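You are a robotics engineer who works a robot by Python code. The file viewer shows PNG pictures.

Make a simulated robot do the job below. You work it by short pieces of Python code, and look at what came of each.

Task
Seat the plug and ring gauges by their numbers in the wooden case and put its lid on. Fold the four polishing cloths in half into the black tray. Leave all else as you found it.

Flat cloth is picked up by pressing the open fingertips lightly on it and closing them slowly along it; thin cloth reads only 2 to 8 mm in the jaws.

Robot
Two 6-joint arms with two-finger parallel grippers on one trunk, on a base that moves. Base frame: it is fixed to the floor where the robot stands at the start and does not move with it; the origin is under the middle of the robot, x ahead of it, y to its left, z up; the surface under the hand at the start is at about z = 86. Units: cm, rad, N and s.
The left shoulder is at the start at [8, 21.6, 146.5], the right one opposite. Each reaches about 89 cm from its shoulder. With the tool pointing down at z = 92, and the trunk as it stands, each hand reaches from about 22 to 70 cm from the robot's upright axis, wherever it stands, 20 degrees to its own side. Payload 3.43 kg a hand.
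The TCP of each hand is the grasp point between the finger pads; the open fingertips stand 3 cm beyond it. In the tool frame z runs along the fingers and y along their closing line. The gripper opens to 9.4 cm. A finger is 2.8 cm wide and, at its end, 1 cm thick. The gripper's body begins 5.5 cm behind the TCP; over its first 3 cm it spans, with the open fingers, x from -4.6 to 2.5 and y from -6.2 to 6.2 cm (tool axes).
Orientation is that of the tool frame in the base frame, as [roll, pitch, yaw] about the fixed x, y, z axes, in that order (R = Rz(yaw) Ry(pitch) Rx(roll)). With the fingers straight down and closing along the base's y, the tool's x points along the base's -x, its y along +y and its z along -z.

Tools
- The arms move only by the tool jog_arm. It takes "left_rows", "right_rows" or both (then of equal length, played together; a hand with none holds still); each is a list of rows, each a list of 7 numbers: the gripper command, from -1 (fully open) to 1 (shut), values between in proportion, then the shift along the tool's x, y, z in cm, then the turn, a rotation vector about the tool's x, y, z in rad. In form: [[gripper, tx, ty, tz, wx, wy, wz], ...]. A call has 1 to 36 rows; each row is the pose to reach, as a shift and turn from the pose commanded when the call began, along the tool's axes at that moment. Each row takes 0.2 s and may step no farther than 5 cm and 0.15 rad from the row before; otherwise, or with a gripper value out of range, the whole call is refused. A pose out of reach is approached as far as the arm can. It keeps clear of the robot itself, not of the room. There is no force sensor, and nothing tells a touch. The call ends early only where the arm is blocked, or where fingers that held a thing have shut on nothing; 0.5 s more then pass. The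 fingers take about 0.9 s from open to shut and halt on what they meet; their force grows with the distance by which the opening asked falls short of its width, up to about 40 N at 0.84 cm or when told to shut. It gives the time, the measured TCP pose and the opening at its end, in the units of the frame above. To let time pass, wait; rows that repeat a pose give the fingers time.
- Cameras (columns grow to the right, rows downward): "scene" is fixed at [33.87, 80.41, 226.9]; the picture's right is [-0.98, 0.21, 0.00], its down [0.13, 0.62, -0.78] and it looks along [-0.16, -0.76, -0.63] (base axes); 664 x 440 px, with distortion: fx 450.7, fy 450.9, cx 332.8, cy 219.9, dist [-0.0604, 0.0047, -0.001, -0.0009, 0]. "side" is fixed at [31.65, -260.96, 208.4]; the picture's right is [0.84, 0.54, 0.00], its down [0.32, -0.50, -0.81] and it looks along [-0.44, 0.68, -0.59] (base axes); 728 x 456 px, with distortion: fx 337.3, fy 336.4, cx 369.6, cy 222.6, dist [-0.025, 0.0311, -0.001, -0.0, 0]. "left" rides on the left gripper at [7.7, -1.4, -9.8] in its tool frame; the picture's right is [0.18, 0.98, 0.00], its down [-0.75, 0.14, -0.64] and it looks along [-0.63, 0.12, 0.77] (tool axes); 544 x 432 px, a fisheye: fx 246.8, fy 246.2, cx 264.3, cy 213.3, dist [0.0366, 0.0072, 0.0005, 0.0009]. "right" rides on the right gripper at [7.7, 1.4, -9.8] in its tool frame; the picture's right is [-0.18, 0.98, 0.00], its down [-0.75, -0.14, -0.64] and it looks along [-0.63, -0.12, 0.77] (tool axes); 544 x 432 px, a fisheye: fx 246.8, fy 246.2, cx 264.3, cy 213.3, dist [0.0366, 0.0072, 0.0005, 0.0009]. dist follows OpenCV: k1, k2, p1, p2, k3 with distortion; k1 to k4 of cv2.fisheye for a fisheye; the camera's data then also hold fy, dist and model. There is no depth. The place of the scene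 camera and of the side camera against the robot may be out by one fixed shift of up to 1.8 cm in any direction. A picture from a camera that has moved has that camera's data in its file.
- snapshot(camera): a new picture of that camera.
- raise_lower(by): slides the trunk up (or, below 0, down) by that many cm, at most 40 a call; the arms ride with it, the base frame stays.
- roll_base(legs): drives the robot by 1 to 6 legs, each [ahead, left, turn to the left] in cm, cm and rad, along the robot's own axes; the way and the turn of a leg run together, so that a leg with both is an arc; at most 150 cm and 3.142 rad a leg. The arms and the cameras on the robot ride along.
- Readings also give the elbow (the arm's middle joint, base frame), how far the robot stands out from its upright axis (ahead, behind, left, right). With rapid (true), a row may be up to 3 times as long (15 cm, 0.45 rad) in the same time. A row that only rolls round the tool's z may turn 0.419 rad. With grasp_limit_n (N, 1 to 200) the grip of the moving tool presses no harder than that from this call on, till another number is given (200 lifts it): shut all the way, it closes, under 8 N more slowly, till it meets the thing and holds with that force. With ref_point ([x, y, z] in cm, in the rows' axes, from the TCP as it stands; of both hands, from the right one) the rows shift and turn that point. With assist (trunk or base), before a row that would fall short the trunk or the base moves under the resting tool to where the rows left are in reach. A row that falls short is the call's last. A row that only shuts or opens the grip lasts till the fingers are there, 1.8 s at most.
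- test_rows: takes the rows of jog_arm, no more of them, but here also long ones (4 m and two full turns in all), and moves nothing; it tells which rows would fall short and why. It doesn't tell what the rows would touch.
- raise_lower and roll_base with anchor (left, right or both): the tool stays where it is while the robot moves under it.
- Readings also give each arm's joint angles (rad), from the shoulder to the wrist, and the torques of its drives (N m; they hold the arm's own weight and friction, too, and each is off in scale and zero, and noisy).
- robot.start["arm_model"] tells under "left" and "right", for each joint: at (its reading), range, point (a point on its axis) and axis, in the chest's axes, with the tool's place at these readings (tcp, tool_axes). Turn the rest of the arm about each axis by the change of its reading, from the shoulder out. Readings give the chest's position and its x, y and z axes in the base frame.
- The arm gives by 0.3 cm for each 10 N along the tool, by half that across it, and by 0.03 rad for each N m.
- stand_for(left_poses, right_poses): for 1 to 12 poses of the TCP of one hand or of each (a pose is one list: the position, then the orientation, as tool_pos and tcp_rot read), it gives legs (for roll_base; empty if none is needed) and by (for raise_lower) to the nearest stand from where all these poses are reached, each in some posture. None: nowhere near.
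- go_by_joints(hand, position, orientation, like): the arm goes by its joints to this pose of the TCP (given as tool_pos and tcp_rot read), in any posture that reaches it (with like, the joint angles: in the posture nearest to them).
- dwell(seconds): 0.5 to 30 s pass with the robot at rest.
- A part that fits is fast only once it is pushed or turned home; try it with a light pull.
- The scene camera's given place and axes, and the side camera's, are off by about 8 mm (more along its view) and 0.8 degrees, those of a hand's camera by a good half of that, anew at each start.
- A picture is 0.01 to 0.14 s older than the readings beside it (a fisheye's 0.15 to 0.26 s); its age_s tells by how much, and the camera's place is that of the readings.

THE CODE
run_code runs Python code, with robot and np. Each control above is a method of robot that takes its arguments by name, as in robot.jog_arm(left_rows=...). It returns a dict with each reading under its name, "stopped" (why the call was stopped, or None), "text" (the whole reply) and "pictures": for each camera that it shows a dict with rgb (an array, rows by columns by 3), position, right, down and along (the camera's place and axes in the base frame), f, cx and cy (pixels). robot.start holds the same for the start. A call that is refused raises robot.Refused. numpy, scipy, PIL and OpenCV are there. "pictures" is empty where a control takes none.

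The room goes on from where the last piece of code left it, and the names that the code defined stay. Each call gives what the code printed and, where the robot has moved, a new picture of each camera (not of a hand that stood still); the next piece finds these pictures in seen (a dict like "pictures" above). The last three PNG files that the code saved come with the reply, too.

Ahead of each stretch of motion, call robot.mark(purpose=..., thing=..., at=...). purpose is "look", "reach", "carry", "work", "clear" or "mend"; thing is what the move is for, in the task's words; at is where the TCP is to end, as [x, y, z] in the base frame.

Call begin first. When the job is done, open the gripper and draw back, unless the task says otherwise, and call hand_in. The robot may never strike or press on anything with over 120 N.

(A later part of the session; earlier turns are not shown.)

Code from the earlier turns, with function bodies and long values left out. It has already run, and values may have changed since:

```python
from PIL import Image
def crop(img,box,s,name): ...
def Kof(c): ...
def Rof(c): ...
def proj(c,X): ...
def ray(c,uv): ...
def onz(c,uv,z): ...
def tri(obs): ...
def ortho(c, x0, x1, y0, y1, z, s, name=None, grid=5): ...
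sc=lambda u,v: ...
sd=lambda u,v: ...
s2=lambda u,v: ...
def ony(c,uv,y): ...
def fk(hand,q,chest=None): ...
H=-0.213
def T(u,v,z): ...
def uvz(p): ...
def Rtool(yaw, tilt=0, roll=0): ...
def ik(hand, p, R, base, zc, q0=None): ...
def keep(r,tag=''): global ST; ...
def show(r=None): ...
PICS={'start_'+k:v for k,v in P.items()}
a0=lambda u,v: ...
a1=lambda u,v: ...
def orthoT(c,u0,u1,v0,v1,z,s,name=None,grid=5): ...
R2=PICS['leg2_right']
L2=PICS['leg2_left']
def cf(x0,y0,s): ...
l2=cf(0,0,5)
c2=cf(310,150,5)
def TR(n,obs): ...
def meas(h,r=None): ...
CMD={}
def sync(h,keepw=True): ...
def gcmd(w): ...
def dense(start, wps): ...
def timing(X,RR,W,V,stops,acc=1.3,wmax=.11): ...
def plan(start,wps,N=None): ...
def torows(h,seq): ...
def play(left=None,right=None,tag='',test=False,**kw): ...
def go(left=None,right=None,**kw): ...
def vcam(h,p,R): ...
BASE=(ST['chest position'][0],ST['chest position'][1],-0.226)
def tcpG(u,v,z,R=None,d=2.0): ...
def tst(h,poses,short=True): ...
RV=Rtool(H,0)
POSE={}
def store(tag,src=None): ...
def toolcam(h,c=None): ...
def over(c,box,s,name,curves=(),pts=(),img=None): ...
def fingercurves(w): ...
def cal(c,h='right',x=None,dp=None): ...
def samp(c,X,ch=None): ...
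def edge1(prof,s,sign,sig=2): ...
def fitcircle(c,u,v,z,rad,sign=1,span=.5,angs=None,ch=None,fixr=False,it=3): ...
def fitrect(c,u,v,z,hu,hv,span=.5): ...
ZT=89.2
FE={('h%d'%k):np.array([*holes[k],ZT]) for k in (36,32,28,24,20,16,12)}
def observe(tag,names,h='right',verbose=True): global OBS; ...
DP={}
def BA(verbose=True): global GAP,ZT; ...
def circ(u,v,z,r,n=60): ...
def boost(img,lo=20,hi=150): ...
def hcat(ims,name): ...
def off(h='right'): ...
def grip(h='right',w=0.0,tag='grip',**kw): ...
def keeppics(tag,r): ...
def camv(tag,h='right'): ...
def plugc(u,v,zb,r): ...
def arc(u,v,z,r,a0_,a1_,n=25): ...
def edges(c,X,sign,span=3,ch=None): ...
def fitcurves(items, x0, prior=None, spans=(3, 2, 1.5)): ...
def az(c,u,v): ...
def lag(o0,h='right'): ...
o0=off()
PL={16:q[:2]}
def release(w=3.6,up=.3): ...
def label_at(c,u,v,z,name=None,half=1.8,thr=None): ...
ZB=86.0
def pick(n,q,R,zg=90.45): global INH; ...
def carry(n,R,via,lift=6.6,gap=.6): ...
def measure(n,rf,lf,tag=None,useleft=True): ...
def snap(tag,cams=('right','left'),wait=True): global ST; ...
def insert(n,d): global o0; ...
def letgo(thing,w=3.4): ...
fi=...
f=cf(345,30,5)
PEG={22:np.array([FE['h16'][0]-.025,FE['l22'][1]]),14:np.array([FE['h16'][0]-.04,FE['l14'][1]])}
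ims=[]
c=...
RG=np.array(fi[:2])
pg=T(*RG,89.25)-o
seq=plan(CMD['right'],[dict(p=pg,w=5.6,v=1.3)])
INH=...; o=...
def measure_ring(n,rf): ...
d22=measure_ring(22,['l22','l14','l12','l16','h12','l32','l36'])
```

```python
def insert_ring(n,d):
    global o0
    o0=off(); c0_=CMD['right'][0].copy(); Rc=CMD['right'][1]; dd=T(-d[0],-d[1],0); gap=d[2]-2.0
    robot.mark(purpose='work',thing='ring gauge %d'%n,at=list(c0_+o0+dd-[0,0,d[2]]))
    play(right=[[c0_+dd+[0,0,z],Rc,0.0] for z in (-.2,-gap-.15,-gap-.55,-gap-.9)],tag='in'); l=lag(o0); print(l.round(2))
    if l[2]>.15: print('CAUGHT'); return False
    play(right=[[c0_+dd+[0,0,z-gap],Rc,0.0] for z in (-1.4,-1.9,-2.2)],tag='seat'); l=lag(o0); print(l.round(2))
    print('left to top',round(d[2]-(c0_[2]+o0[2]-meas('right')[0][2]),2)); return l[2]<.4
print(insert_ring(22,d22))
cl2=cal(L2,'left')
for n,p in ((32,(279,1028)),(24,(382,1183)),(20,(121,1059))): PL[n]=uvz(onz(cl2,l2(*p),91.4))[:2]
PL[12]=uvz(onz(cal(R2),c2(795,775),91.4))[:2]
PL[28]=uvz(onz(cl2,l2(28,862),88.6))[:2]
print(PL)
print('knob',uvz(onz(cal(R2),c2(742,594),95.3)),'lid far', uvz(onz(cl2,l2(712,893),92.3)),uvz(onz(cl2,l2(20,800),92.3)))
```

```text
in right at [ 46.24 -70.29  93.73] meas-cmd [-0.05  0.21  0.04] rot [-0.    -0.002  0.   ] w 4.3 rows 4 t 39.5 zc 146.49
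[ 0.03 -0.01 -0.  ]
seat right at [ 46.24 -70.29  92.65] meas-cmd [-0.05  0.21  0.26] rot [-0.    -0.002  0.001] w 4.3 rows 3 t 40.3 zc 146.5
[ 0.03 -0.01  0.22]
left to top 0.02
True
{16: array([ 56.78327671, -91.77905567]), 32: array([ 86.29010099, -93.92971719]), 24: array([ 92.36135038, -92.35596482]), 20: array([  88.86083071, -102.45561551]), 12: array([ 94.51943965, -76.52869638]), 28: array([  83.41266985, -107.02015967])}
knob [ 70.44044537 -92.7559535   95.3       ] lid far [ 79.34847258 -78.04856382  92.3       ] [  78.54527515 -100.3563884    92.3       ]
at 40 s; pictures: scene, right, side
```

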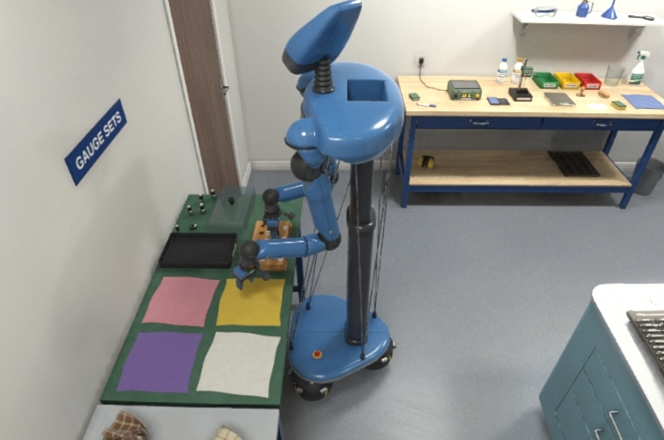

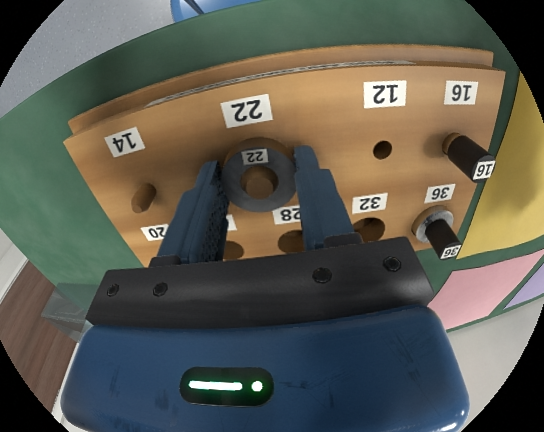

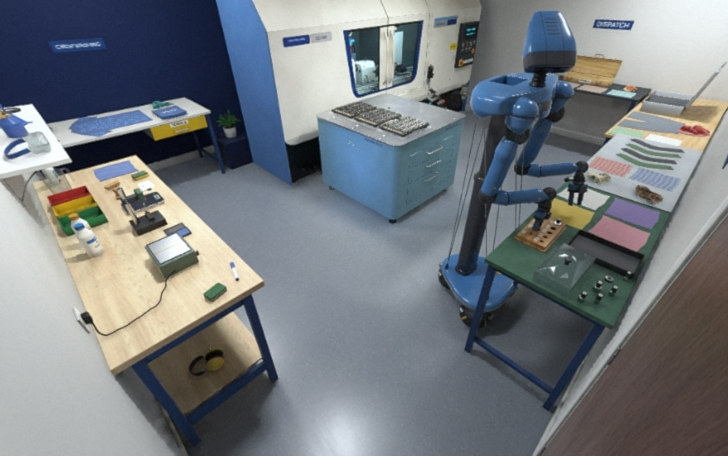

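```python
RG14=np.array([87.0,-82.0])
for zc,tl in ((141.5,.3),(141.5,.25),(140,.3)):
    print(zc,tl); Rr=Rtool(H,tl)
    for n,p in {'20':(*PL[20],90.4),'24':(*PL[24],90.4),'28':(*PL[28],90.4),'32':(*PL[32],90.4),'12':(*PL[12],90.4),'r14':(*RG14,87.3),'h32up':(53.2,-63.1,98),'h20up':(53.2,-79.5,98),'h12up':(46,-62.5,98),'p14':(46.2,-78.3,95)}.items():
        q,e,el=ik('right',tcpG(*p,Rr),Rr,BASE,zc); print('  ',n,round(e,1),q.round(2),el.round(0))
```

```text
141.5 0.3
   20 0.0 [ 0.27  0.68  0.    0.89  0.09 -1.28 -0.29] [ 52. -94. 116.]
   24 0.0 [ 0.09  0.75  0.    0.75  0.03 -1.21 -0.11] [ 54. -89. 118.]
   28 0.0 [ 0.38  0.54  0.    1.13  0.11 -1.4  -0.4 ] [ 47. -95. 112.]
   32 0.0 [ 0.13  0.52  0.    1.17  0.04 -1.39 -0.14] [ 48. -89. 112.]
   12 0.0 [-0.18  0.99  0.    0.28 -0.06 -0.98  0.19] [ 59. -81. 125.]
   r14 0.0 [-0.1   0.54  0.    1.04 -0.03 -1.28  0.09] [ 49. -85. 112.]
   h32up 0.0 [-0.89 -0.05  0.    2.2  -0.25 -1.95  0.76] [ 28. -85. 105.]
   h20up 0.0 [-0.36 -0.33  0.    2.45 -0.1  -1.84  0.3 ] [ 19. -89. 106.]
   h12up 0.0 [-1.11 -0.15  0.    2.3  -0.29 -2.    0.96] [ 26. -88. 105.]
   p14 0.0 [-0.59 -0.56  0.    2.49 -0.16 -1.67  0.54] [ 14. -95. 109.]
141.5 0.25
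   20 0.0 [ 0.26  0.73  0.    0.81  0.07 -1.3  -0.29] [ 53. -94. 117.]
   24 0.0 [ 0.09  0.81  0.    0.65  0.03 -1.22 -0.1 ] [ 56. -89. 119.]
   28 0.0 [ 0.37  0.57  0.    1.08  0.09 -1.43 -0.39] [ 48. -95. 113.]
   32 0.0 [ 0.12  0.55  0.    1.12  0.03 -1.43 -0.14] [ 49. -90. 113.]
   12 0.7 [-0.17  1.03  0.    0.22 -0.05 -0.99  0.18] [ 60. -81. 126.]
   r14 0.0 [-0.1   0.58  0.    0.98 -0.02 -1.31  0.09] [ 50. -85. 113.]
   h32up 0.0 [-0.86 -0.03  0.    2.19 -0.2  -1.99  0.75] [ 29. -84. 105.]
   h20up 0.0 [-0.34 -0.3   0.    2.44 -0.08 -1.9   0.29] [ 20. -89. 106.]
   h12up 0.4 [-1.07 -0.14  0.    2.29 -0.24 -2.01  0.94] [ 26. -88. 105.]
   p14 0.0 [-0.56 -0.53  0.    2.48 -0.13 -1.74  0.51] [ 14. -94. 108.]
140 0.3
   20 0.0 [ 0.27  0.67  0.    0.95  0.08 -1.33 -0.29] [ 52. -94. 114.]
   24 0.0 [ 0.09  0.74  0.    0.82  0.03 -1.27 -0.1 ] [ 54. -89. 116.]
   28 0.0 [ 0.38  0.54  0.    1.18  0.11 -1.44 -0.39] [ 47. -95. 111.]
   32 0.0 [ 0.13  0.52  0.    1.22  0.04 -1.44 -0.14] [ 48. -89. 110.]
   12 0.0 [-0.18  0.91  0.    0.5  -0.05 -1.11  0.18] [ 58. -81. 121.]
   r14 0.0 [-0.1   0.53  0.    1.1  -0.03 -1.33  0.09] [ 49. -85. 111.]
   h32up 0.0 [-0.89 -0.03  0.    2.23 -0.25 -2.    0.75] [ 29. -84. 104.]
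   h20up 0.0 [-0.36 -0.31  0.    2.49 -0.11 -1.9   0.3 ] [ 20. -89. 104.]
   h12up 0.8 [-1.11 -0.14  0.    2.33 -0.3  -2.01  0.94] [ 26. -88. 104.]
   p14 0.0 [-0.59 -0.55  0.    2.53 -0.16 -1.73  0.53] [ 14. -95. 107.]
at 40 s; pictures: none, as the robot has not moved
```

```python
RP=Rtool(H,.3)
letgo('ring gauge 22',5.7)
wp=[dict(p=CMD['right'][0]+[0,0,6.0],r=3.0,v=2.5),dict(p=T(60,-81,102),R=Rtool(H,.14),r=10),dict(p=tcpG(*PL[20],99.2,RP)-o0,R=RP,w=4.2)]
t=go(right=wp,test=True)['text']; print(t)
if 'every row' in t:
    robot.mark(purpose='reach',thing='plug gauge 20',at=list(tcpG(*PL[20],90.45,RP)))
    go(right=wp,tag='hi20'); PICS['hi20_right']=robot.snapshot(camera='right')['pictures']['right']
    p_before=meas('right')[0]
    r=keep(robot.raise_lower(by=-5,anchor='left'),'low'); show()
    CMD['right'][0]=CMD['right'][0]+[0,0,ST['chest position'][2]-146.49]; print(off().round(2),off('left').round(2))
    snap('pre20',('right',))
    Image.fromarray(PICS['hi20_right']['rgb']).resize((1088,864),Image.BICUBIC).save('a.png')
```

```text
rel right at [ 46.21 -70.3   92.7 ] meas-cmd [-0.09  0.2   0.01] rot [ 0.    -0.     0.001] w 5.71 rows 1 t 41.5 zc 146.49
every row is in reach
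hi20 right at [  88.26 -102.47  101.22] meas-cmd [-0.09  0.2   0.15] rot [-0.003  0.001  0.002] w 4.19 rows 18 t 45.5 zc 146.49
t 46.8 base uv [ 19.07 -64.5 ] h -0.225 zc 141.5
  left [ 53.97 -36.84  97.04] [3.14  0.302 2.234] w 4.61
  right [  88.33 -102.46   96.26] [-3.138  0.3    2.932] w 4.19
[0.03 0.2  0.18] [0.   0.16 0.04]
at 47 s; pictures: scene, right, side, a.png
```

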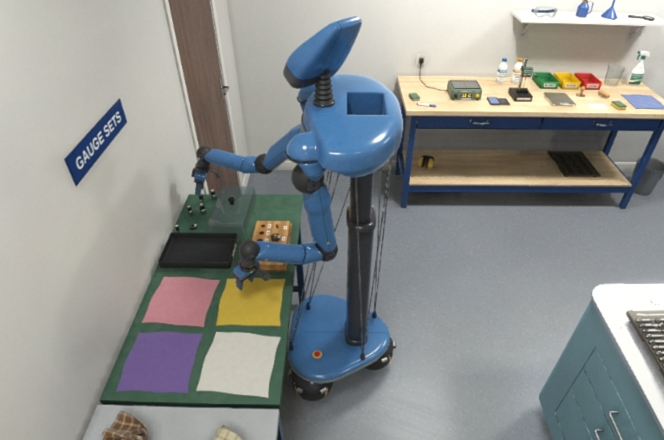

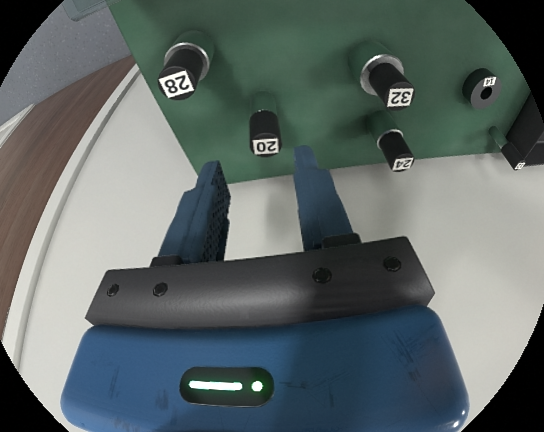

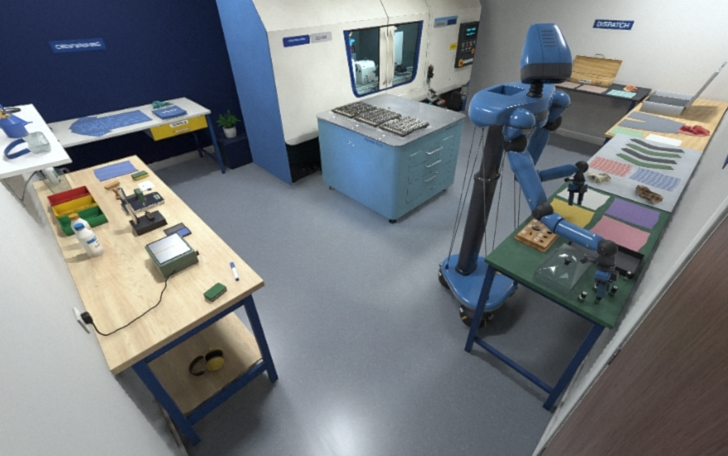

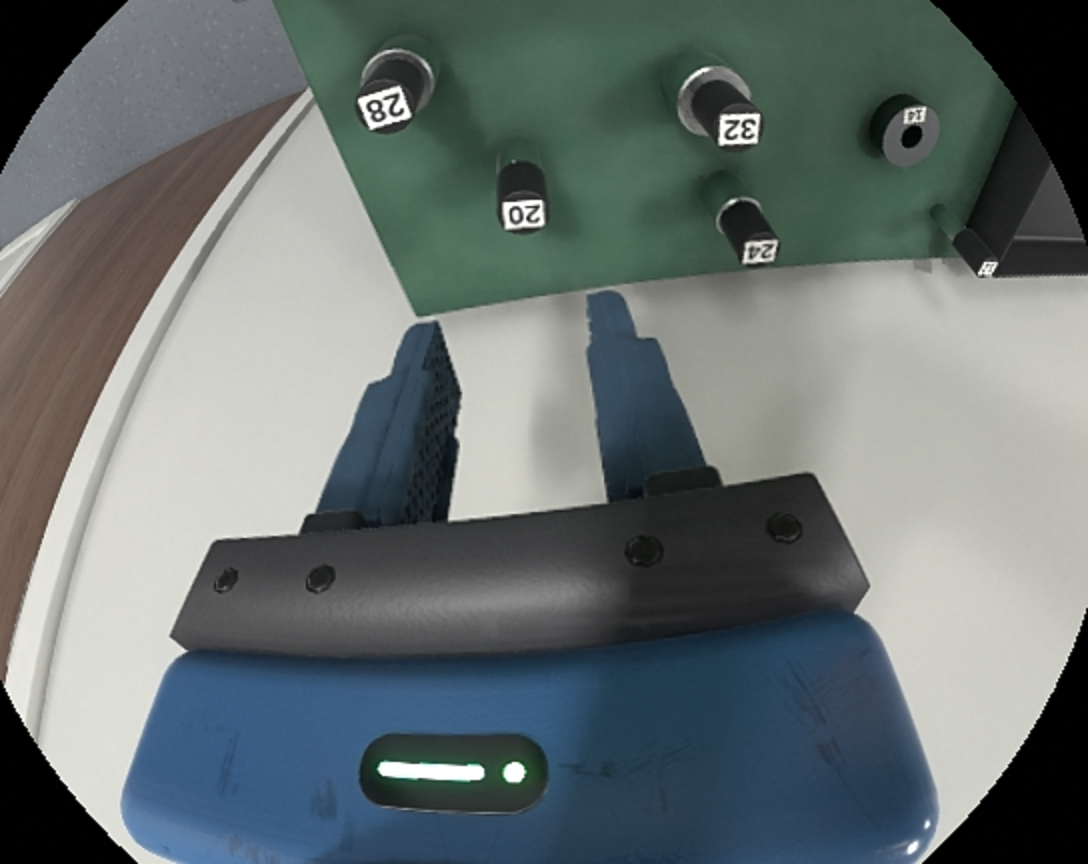

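```python
c=cal(PICS['pre20_right']); ZP=91.4
for n,p in ((28,(176,83)),(20,(266,146)),(32,(400,97)),(24,(404,163)),(12,(520,166))):
    q0=uvz(onz(c,p,ZP))[:2]; q,sz=label_at(c,*q0,ZP,half=1.15); print(n,q0.round(2),q.round(2),sz,'earlier',PL[n].round(2)); PL[n]=q
q=uvz(onz(c,(486,92),87.2)); f=fitcircle(c,q[0],q[1],87.2,.7,span=.3); print('ring14',q,np.round(f,3)); RG14=np.array(f[:2])
cv=[]
for n in (28,20,32,24,12): cv+=[circ(*PL[n],ZP,1.0),circ(*PL[n],88.6,n/20),circ(*PL[n],86,n/20)]
over(c,(140,10,544,200),3.4,'a.png',cv,img=boost(c['rgb'],0,170))
print('table far edge',uvz(onz(c,(330,167),86)),uvz(onz(c,(450,156),86)),'right edge',uvz(onz(c,(160,107),86)))
```

```text
28 [  83.17 -105.68] [  83.23 -105.7 ] (1.25, 1.57, 90) earlier [  83.41 -107.02]
20 [  88.77 -101.91] [  88.77 -101.94] (1.57, 1.26, 6) earlier [  88.86 -102.46]
32 [ 86.13 -93.44] [ 86.13 -93.45] (1.23, 1.55, 90) earlier [ 86.29 -93.93]
24 [ 92.17 -91.64] [ 92.4  -91.58] (2.0, 1.65, 0) earlier [ 92.36 -92.36]
12 [ 94.23 -76.29] [ 94.45 -76.29] (1.68, 2.12, 90) earlier [ 94.52 -76.53]
ring14 [ 88.34973606 -81.79270534  87.2       ] [ 88.432 -81.759   0.678   0.012   0.847]
table far edge [ 97.67741452 -96.32058541  86.        ] [ 97.99198005 -81.27299947  86.        ] right edge [  87.01149437 -110.0731552    86.        ]
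at 47 s; pictures: a.png
```

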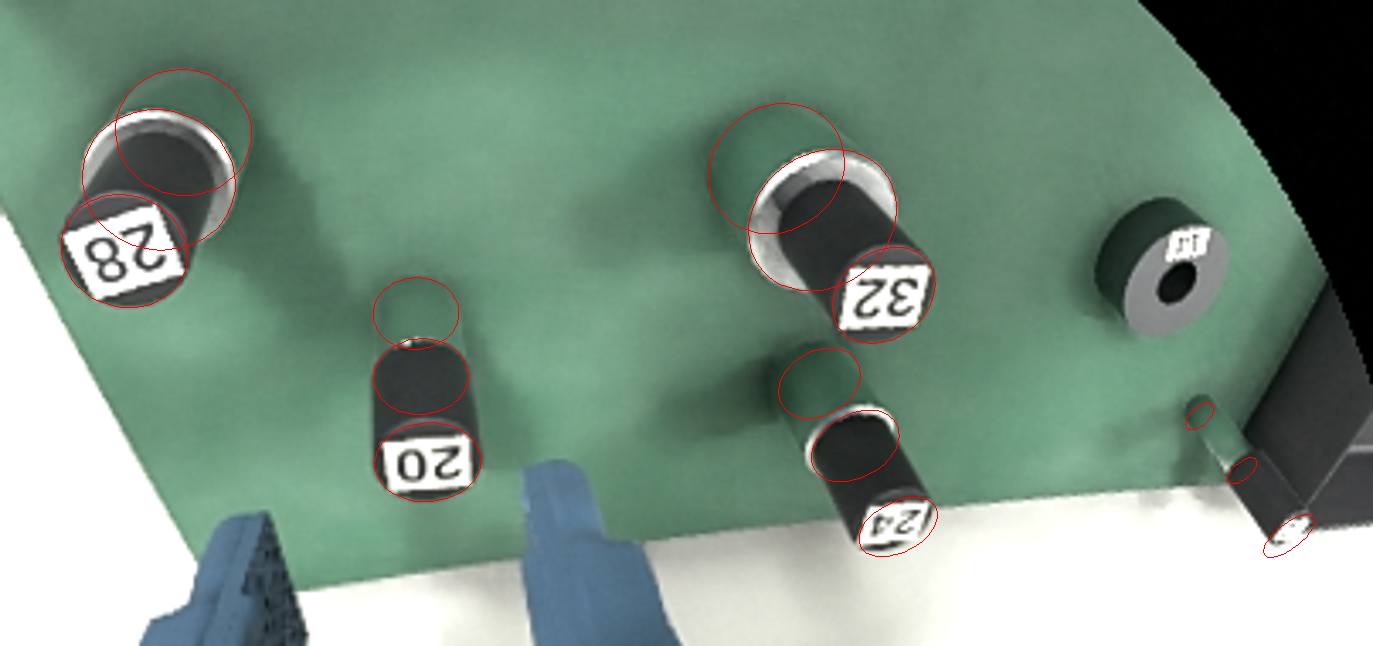

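```python
PL[24]=np.array([92.17,-91.64]); PL[12]=np.array([94.23,-76.29])
def pick(n,q,R,zg=90.4):
    o=off(); pg=tcpG(q[0],q[1],zg,R)-o
    robot.mark(purpose='reach',thing='plug gauge %d'%n,at=list(pg+o))
    seq=plan(CMD['right'],[dict(p=pg+[0,0,2.2],R=R,r=1.5,v=2),dict(p=pg,w=3.4,v=1.6)])
    play(right=seq+[[pg,R,0.0]],tag='g%d'%n)
    p,Rm=meas('right'); global INH
    INH=Rm.T@(T(q[0],q[1],ZB)-p); INH[1]=(Rm.T@(T(q[0],q[1],ZB)-T(q[0],q[1],zg)))[1]
    print('in hand',INH.round(2))
    return 1.7<ST['right_width']<2.2
if pick(20,PL[20],RP) and carry(20,RP,[(79,-85)],lift=7.8,gap=.55):
    d20=measure(20,['h24','h28','h32','h12','l20','l24','l28','l32','l36','l14','l22'],['l36','l12','l22','l28','l24'])
```

```text
g20 right at [  88.09 -101.91   92.3 ] meas-cmd [-0.12  0.23  0.13] rot [-0.001  0.003  0.003] w 1.96 rows 5 t 49.2 zc 141.51
in hand [1.19 0.01 6.22]
hov20 right at [ 52.44 -79.55  96.08] meas-cmd [-0.16  0.19 -0.02] rot [-0.003  0.004  0.002] w 1.96 rows 18 t 53.2 zc 141.51
obs [('r', 'h24'), ('r', 'h28'), ('r', 'h32'), ('r', 'l20'), ('r', 'l24'), ('r', 'l28'), ('r', 'l32'), ('r', 'l36'), ('l', 'l36'), ('l', 'l12'), ('l', 'l22'), ('l', 'l28'), ('l', 'l24')] dp [-0.01 -0.02  0.02] ZT 89.36
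expected [-0.052 -0.076  0.476]
fit [-0.008 -0.105  0.386] rms 0.14
at 54 s; pictures: scene, right, side, a.png
```

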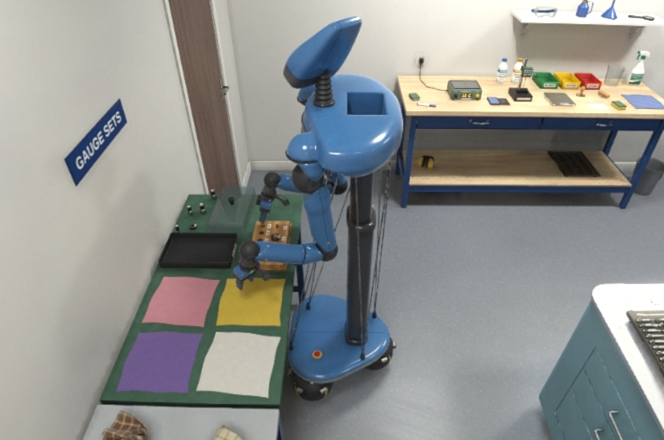

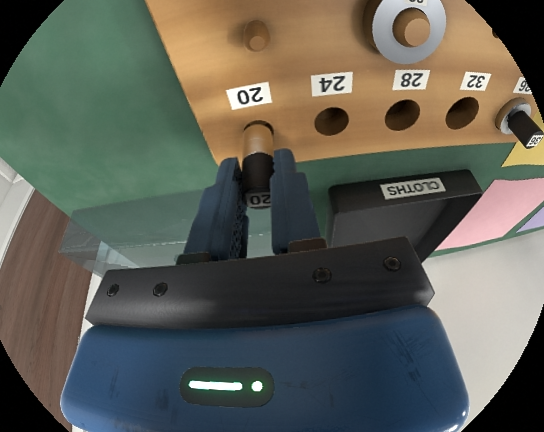

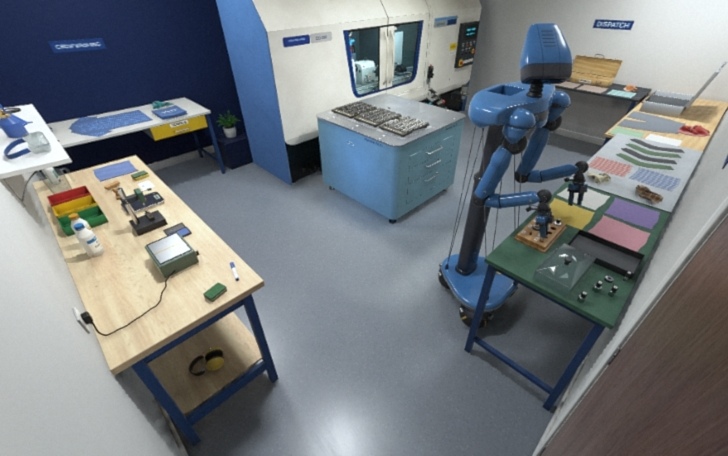

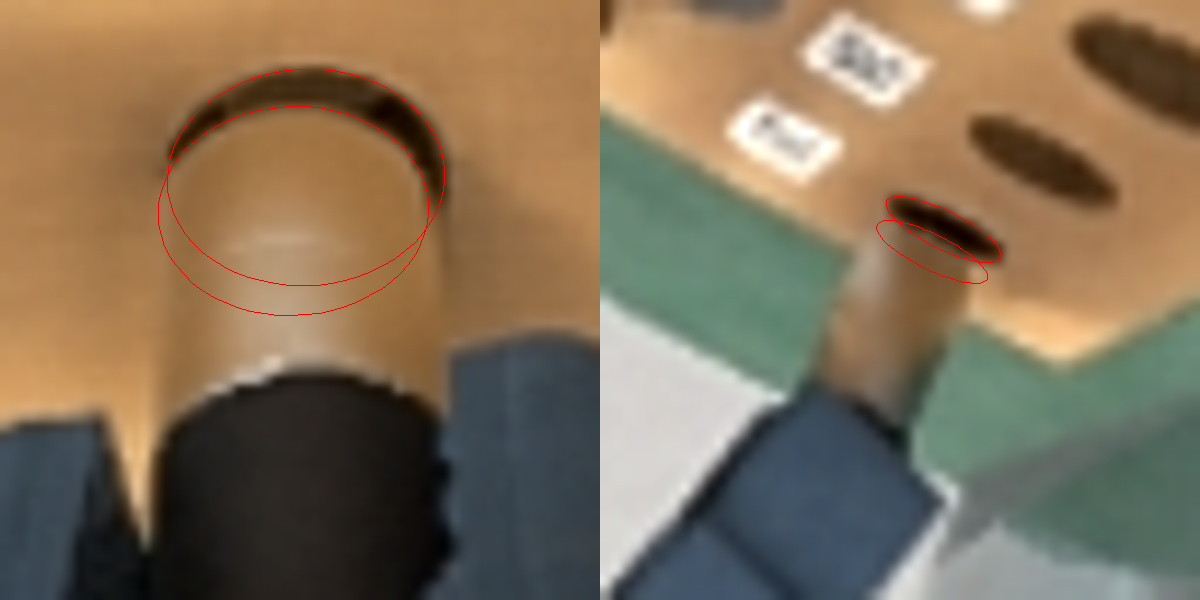

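```python
def to_far(n,via,R=None,w=4.2,zg=94.0,up=5.2):
    R=RP if R is None else R
    robot.mark(purpose='reach',thing='plug gauge %d'%n,at=list(tcpG(*PL[n],90.4,R)))
    zc=CMD['right'][0][2]+up; tgt=tcpG(*PL[n],zg,R)-o0
    wp=[dict(p=CMD['right'][0]+[0,0,up],r=2.0,v=2.5)]+[dict(p=T(u,v,zc),r=8) for u,v in via]+[dict(p=np.r_[tgt[:2],zc-.8],R=R,r=2,w=w),dict(p=tgt,v=2)]
    t=go(right=wp,test=True)['text']
    if 'every row' not in t: print(t); return False
    go(right=wp,tag='pre%d'%n); snap('pre%d'%n,('right',))
    c=cal(PICS['pre%d_right'%n]); q,sz=label_at(c,*PL[n],ZP,half=1.05); print('label',q.round(2),sz,'was',PL[n].round(2))
    uv=proj(c,T(*q,90))[0].astype(int)
    over(c,(uv[0]-50,uv[1]-45,uv[0]+50,uv[1]+45),7,'b.png',[circ(*q,ZP,1.0),circ(*q,88.6,n/20),circ(*q,86,n/20)],img=boost(c['rgb'],0,170))
    return q
if insert(20,np.array([-.02,-.075,.48])):
    letgo('plug gauge 20'); q24=to_far(24,[(76,-83)])
```

```text
in right at [ 52.55 -79.45  95.12] meas-cmd [-0.07  0.22  0.05] rot [-0.003  0.003  0.002] w 1.96 rows 4 t 54.8 zc 141.51
[0.08 0.03 0.04] [-0.69, 1.47, -0.21, 7.39, -0.13, 0.2, -0.02]
seat right at [ 52.53 -79.46  93.49] meas-cmd [-0.09  0.21  0.32] rot [-0.004 -0.001  0.002] w 1.96 rows 4 t 56.1 zc 141.52
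[0.06 0.01 0.31] [-0.91, -0.34, 0.08, 5.3, -0.03, 0.26, 0.02]
depth 2.19
rel right at [ 52.54 -79.45  93.47] meas-cmd [-0.08  0.22  0.  ] rot [-0.004 -0.001  0.002] w 3.37 rows 1 t 56.9 zc 141.5
pre24 right at [ 91.62 -91.6   95.99] meas-cmd [-0.11  0.23  0.09] rot [ 0.001 -0.     0.006] w 4.07 rows 15 t 60.3 zc 141.51
label [ 92.36 -91.76] (1.62, 1.55, 0) was [ 92.17 -91.64]
at 61 s; pictures: scene, right, side, b.png
```

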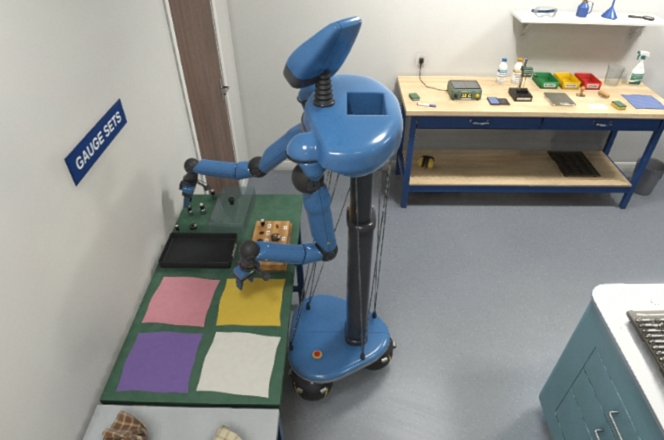

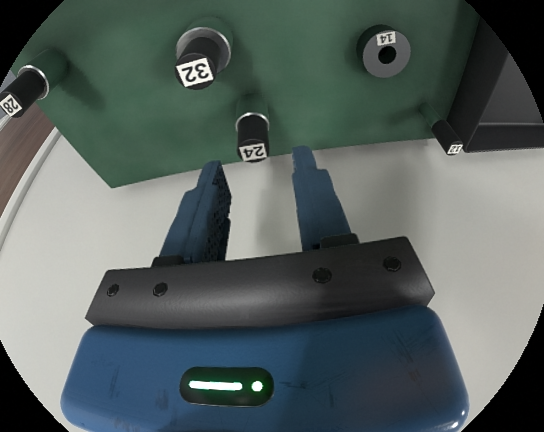

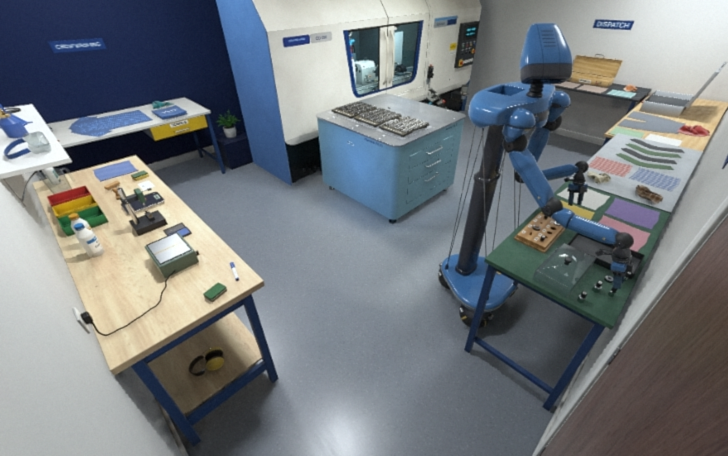

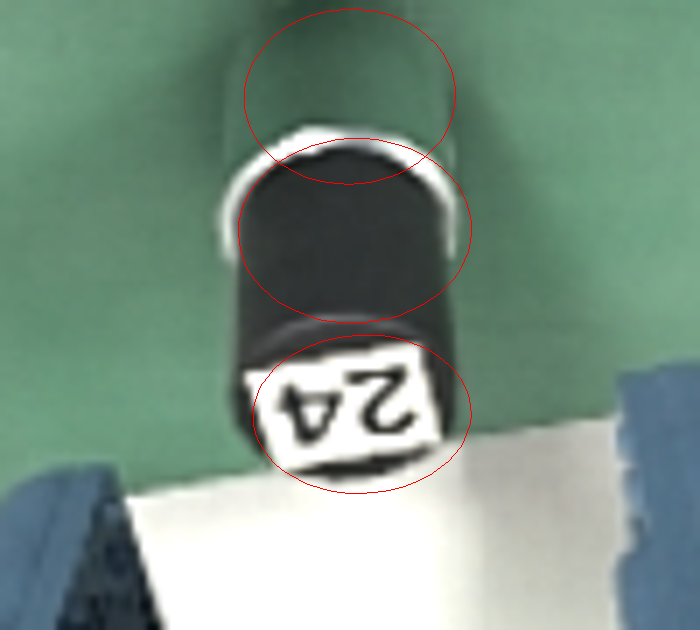

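```python
c=cal(PICS['pre24_right']); uv=proj(c,T(*q24,90))[0].astype(int); f=cf(uv[0]-50,uv[1]-45,7)
q=uvz(onz(c,f(345,406),ZP))[:2]; print(q)
print('32',label_at(c,*PL[32],ZP,half=1.15),'12',uvz(onz(c,(455.3,149.3),ZP)),'ring',np.round(fitcircle(c,*RG14,87.2,.7,span=.35),2))
print('tray right wall top',[uvz(onz(c,p,90))[:2].round(1) for p in [(480,20),(473,90),(466,151)]],'foot',[uvz(onz(c,p,86))[:2].round(1) for p in [(474,20),(463,80),(449,118)]])
if pick(24,q,RP) and carry(24,RP,[(78,-83)],lift=7.8,gap=.55):
    d24=measure(24,['h28','h32','l20','l24','l28','l32','l36'],['l36','l12','l22','l28','l24'])
```

```text
[ 92.17833535 -91.88988473]
32 (array([ 86.13321875, -93.56740963]), (1.23, 1.55, 90)) 12 [ 94.19960235 -76.45676168  91.4       ] ring [ 88.45 -81.82   0.69   0.01   0.86]
tray right wall top [array([ 84.7, -77.2]), array([ 89.7, -75.8]), array([ 96. , -73.4])] foot [array([ 85.7, -74. ]), array([ 91.1, -73.2]), array([ 95.4, -73.2])]
g24 right at [ 91.61 -91.92  92.34] meas-cmd [-0.08  0.22  0.11] rot [0.001 0.002 0.006] w 2.0 rows 5 t 62.4 zc 141.51
in hand [ 1.32 -0.    6.23]
hov24 right at [ 52.6  -74.35  96.21] meas-cmd [-0.1   0.2   0.07] rot [-0.002 -0.002  0.003] w 1.98 rows 18 t 66.4 zc 141.51
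obs [('r', 'h28'), ('r', 'h32'), ('r', 'l20'), ('r', 'l24'), ('r', 'l28'), ('r', 'l32'), ('r', 'l36'), ('l', 'l36'), ('l', 'l12'), ('l', 'l22'), ('l', 'l28'), ('l', 'l24')] dp [-0.01 -0.02  0.01] ZT 89.36
expected [-0.024 -0.065  0.539]
fit [ 0.027 -0.057  0.472] rms 0.16
at 67 s; pictures: scene, right, side, a.png
```

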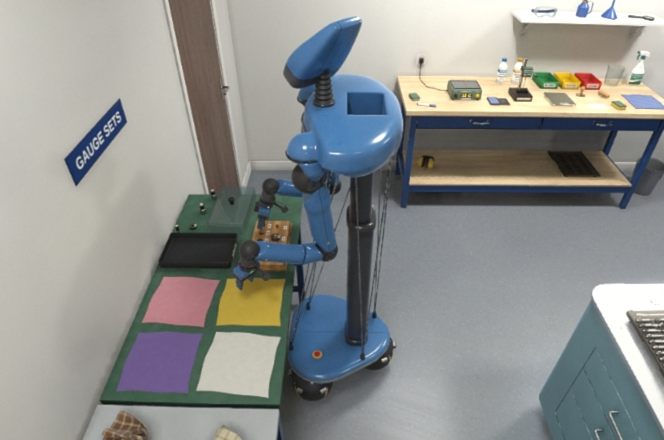

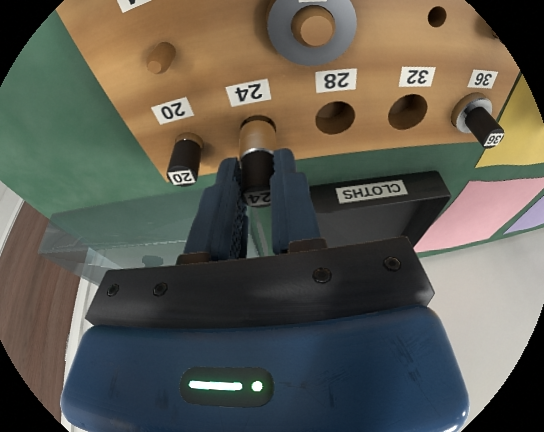

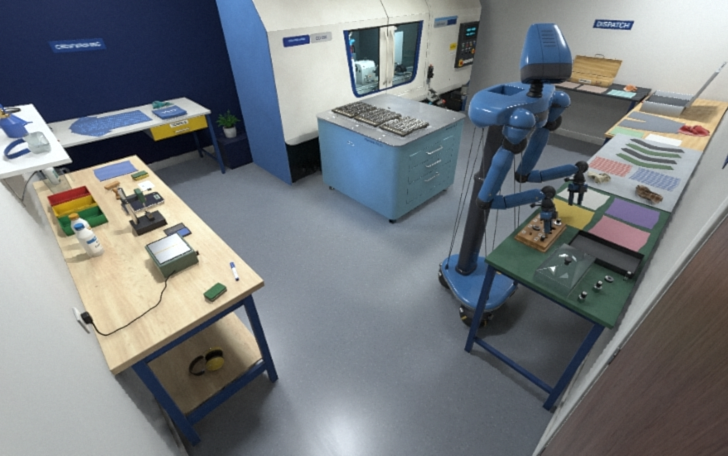

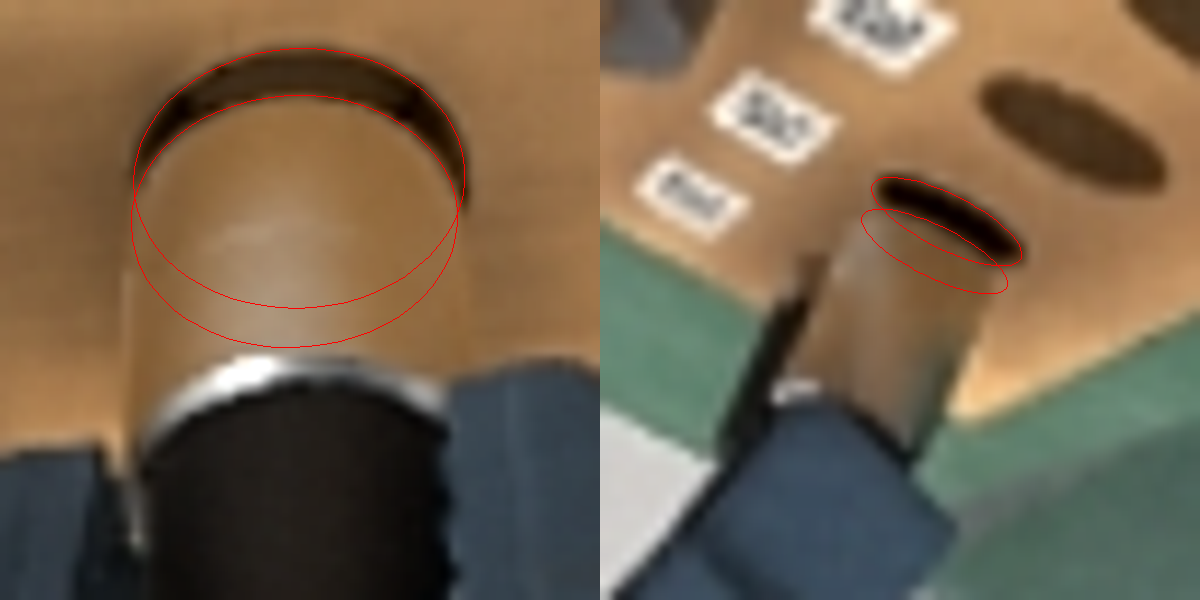

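```python
if insert(24,np.array([0.0,-.055,.54])):
    letgo('plug gauge 24',3.2); q28=to_far(28,[(66,-82.5),(76,-91)],up=6.8)
```

```text
in right at [ 52.63 -74.35  95.08] meas-cmd [-0.07  0.15  0.03] rot [-0.003 -0.005  0.003] w 1.98 rows 4 t 68.0 zc 141.51
[ 0.04 -0.05 -0.05] [-0.89, 1.24, -0.15, 7.08, -0.01, -0.03, -0.02]
seat right at [ 52.62 -74.33  93.53] meas-cmd [-0.08  0.17  0.38] rot [-0.005 -0.006  0.002] w 1.98 rows 4 t 69.0 zc 141.53
[ 0.03 -0.03  0.3 ] [-1.24, -0.46, -0.19, 3.05, 0.46, -0.4, 0.05]
depth 2.2
rel right at [ 52.51 -74.33  93.5 ] meas-cmd [-0.19  0.16  0.05] rot [-0.003  0.001  0.004] w 3.19 rows 1 t 69.8 zc 141.5
pre28 right at [  82.65 -105.7    95.91] meas-cmd [-0.1   0.2   0.08] rot [-0.002 -0.002  0.003] w 4.09 rows 18 t 73.8 zc 141.51
label [  83.35 -105.69] (1.25, 1.55, 90) was [  83.23 -105.7 ]
at 74 s; pictures: scene, right, side, b.png
```

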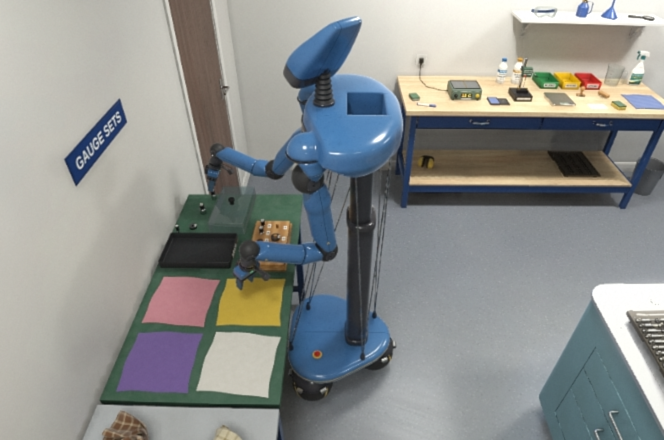

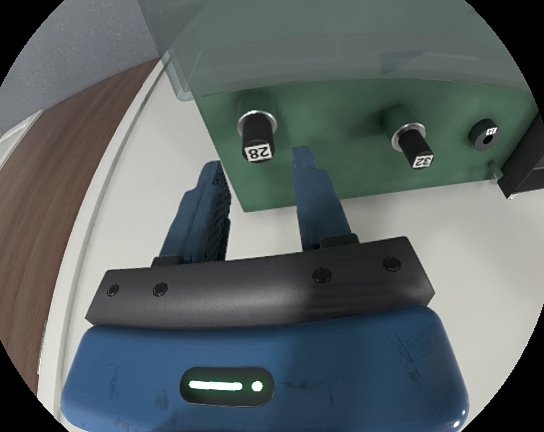

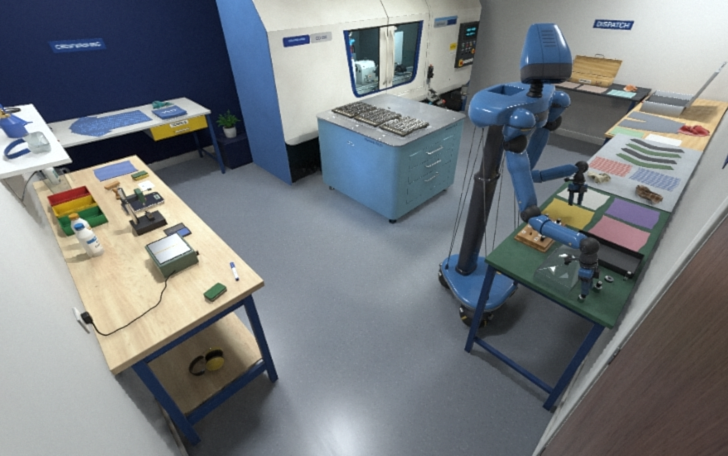

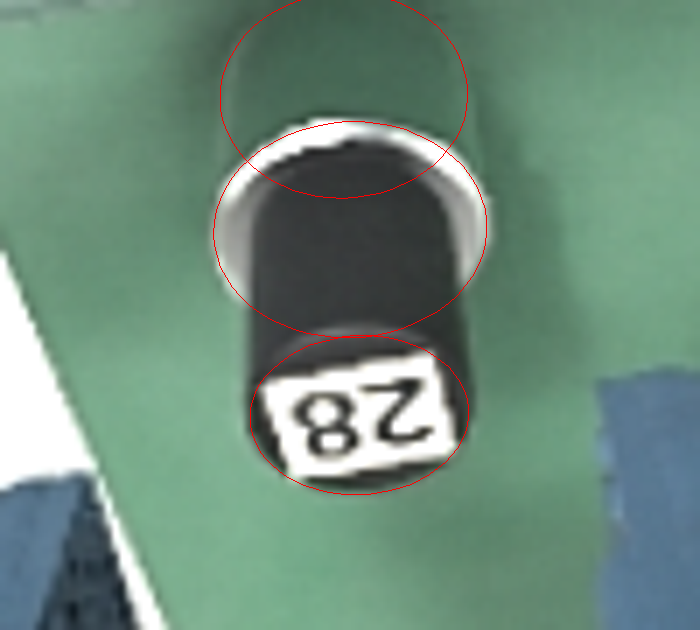

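```python
if pick(28,q28,RP) and carry(28,RP,[(79,-87)],lift=7.9,gap=.55):
    d28=measure(28,['h32','h12','l20','l24','l28','l32','l36'],['l36','l12','l22','l28','l24'])
```

```text
g28 right at [  82.78 -105.69   92.31] meas-cmd [-0.07  0.22  0.11] rot [-0.002 -0.002  0.003] w 2.0 rows 5 t 76.2 zc 141.51
in hand [1.34 0.01 6.19]
hov28 right at [ 52.55 -68.83  96.06] meas-cmd [-0.16  0.21 -0.04] rot [-0.002 -0.002  0.003] w 2.0 rows 20 t 80.6 zc 141.51
obs [('r', 'h32'), ('r', 'h12'), ('r', 'l20'), ('r', 'l24'), ('r', 'l28'), ('r', 'l32'), ('r', 'l36'), ('l', 'l36'), ('l', 'l12'), ('l', 'l22'), ('l', 'l28'), ('l', 'l24')] dp [ 0.01 -0.01  0.01] ZT 89.34
expected [-0.094 -0.035  0.448]
fit [-0.155 -0.034  0.404] rms 0.14
at 81 s; pictures: scene, right, side, a.png
```

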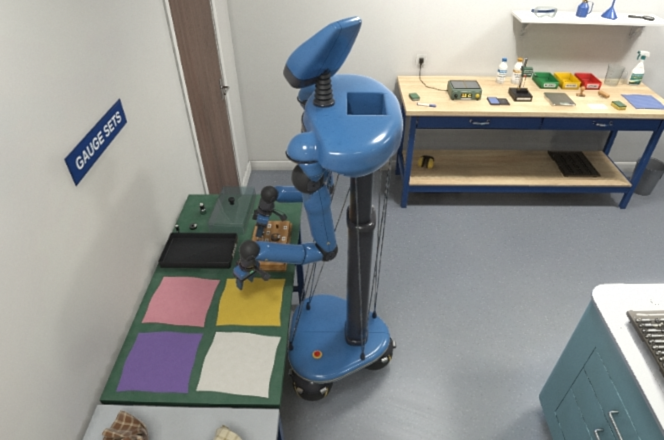

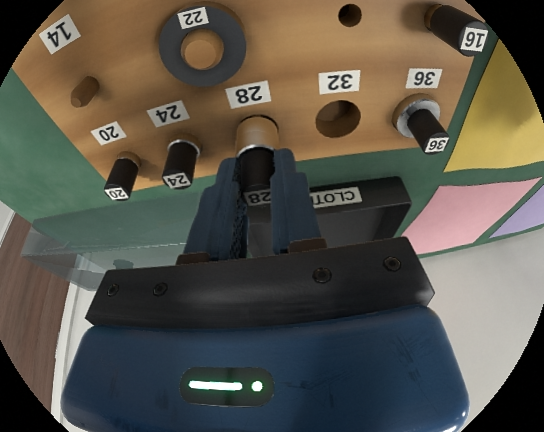

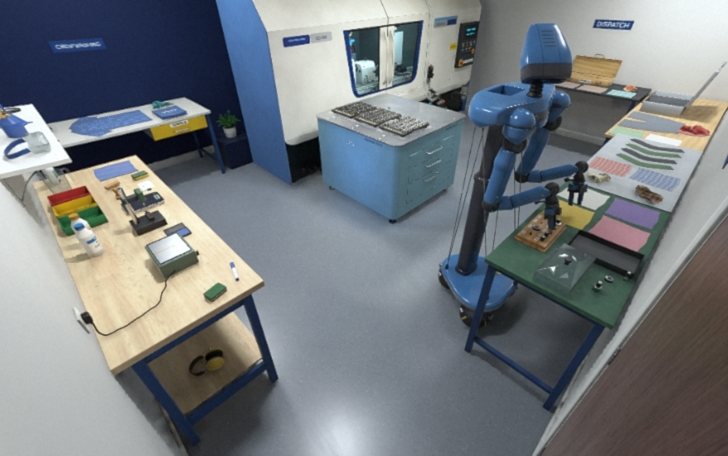

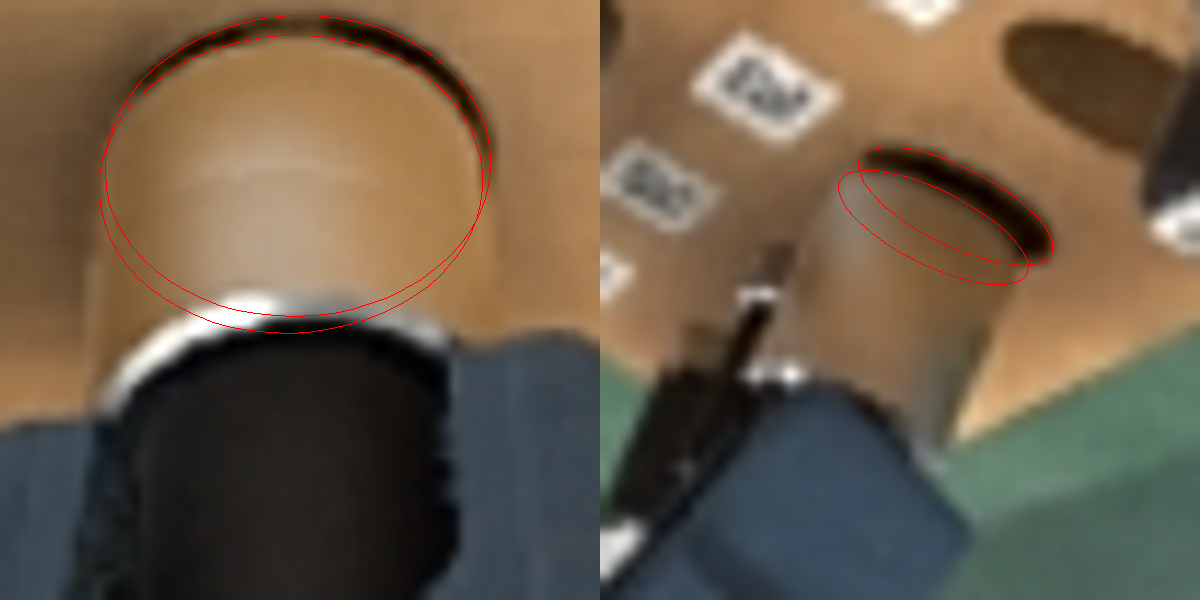

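```python
PL[32]=np.array([86.13,-93.55])
if insert(28,np.array([-.115,-.035,.47])):
    o0=T(-.09,.2,.05)
    letgo('plug gauge 28',3.2); q32=to_far(32,[(74,-83)],up=5.6)
```

```text
in right at [ 52.73 -68.81  95.13] meas-cmd [-0.09  0.19  0.05] rot [-0.003 -0.005  0.003] w 2.0 rows 4 t 82.2 zc 141.51
[ 0.07 -0.    0.06] [-0.27, 3.8, 0.07, 7.44, 0.02, 0.02, -0.06]
seat right at [ 52.72 -68.82  93.51] meas-cmd [-0.1   0.18  0.33] rot [-0.003 -0.007  0.003] w 2.0 rows 4 t 83.2 zc 141.53
[ 0.07 -0.02  0.34] [-0.91, 1.81, -0.47, 4.2, 0.47, -0.29, 0.02]
depth 2.16
rel right at [ 52.71 -68.83  93.47] meas-cmd [-0.11  0.17 -0.01] rot [-0.003  0.003  0.004] w 3.19 rows 1 t 84.0 zc 141.5
pre32 right at [ 85.58 -93.59  95.94] meas-cmd [-0.05  0.16  0.08] rot [ 0.001 -0.004 -0.001] w 4.28 rows 16 t 87.7 zc 141.51
label [ 86.2  -93.56] (1.27, 1.55, 90) was [ 86.13 -93.55]
at 88 s; pictures: scene, right, side, b.png
```

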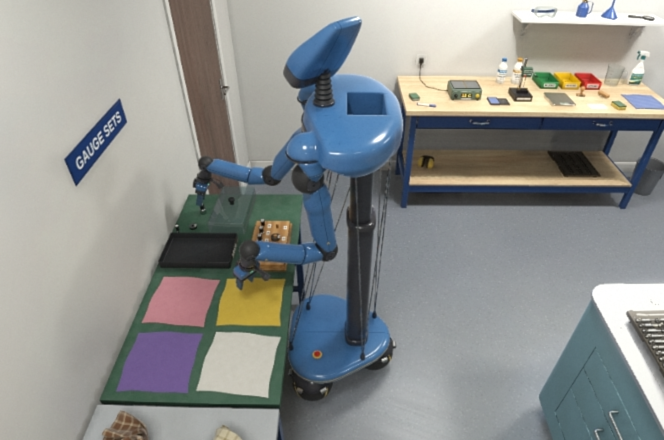

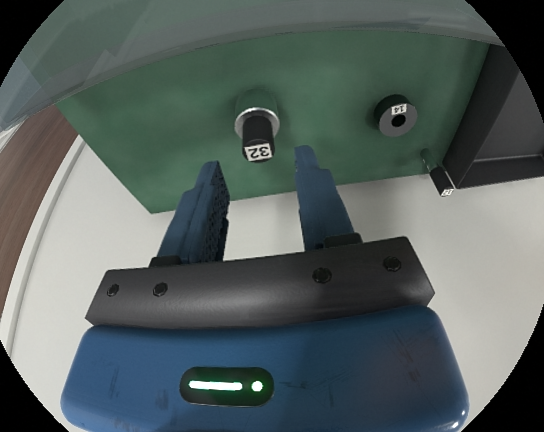

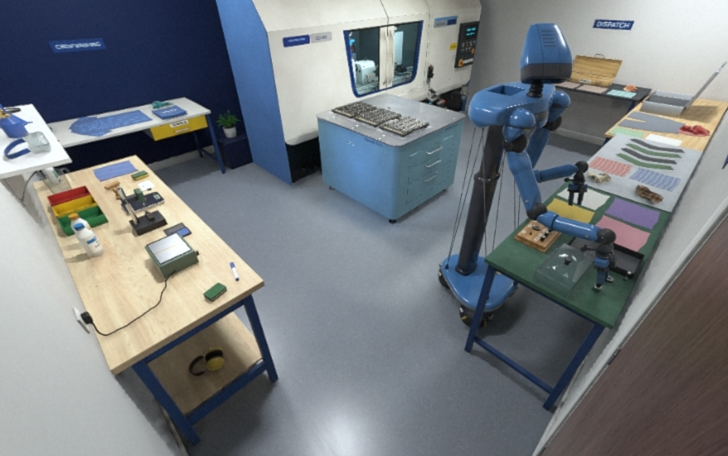

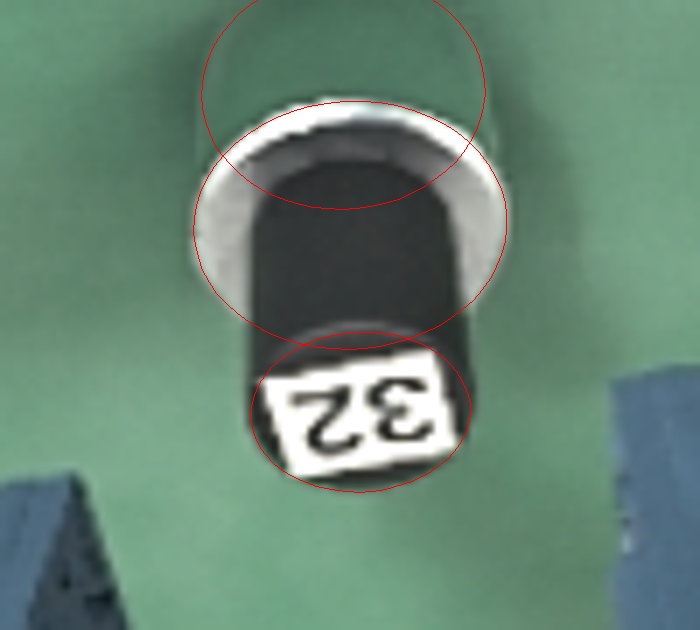

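```python
if pick(32,q32-[.05,0],RP) and carry(32,RP,[],lift=7.7,gap=.6):
    d32=measure(32,['h12','l20','l24','l28','l32','l36'],['l36','l12','l22','l28','l24'])
```

```text
g32 right at [ 85.54 -93.55  92.32] meas-cmd [-0.09  0.18  0.09] rot [-0.001 -0.002 -0.002] w 2.0 rows 5 t 89.8 zc 141.51
in hand [1.29 0.   6.22]
hov32 right at [ 52.6  -63.12  96.17] meas-cmd [-0.08  0.19 -0.  ] rot [ 0.001 -0.002 -0.001] w 2.0 rows 18 t 93.8 zc 141.51
obs [('r', 'h12'), ('r', 'l20'), ('r', 'l24'), ('r', 'l28'), ('r', 'l32'), ('r', 'l36'), ('l', 'l36'), ('l', 'l12'), ('l', 'l22'), ('l', 'l28'), ('l', 'l24')] dp [-0.   -0.01  0.01] ZT 89.34
expected [ 0.008 -0.015  0.544]
fit [ 0.025 -0.035  0.474] rms 0.11
at 94 s; pictures: scene, right, side, a.png
```

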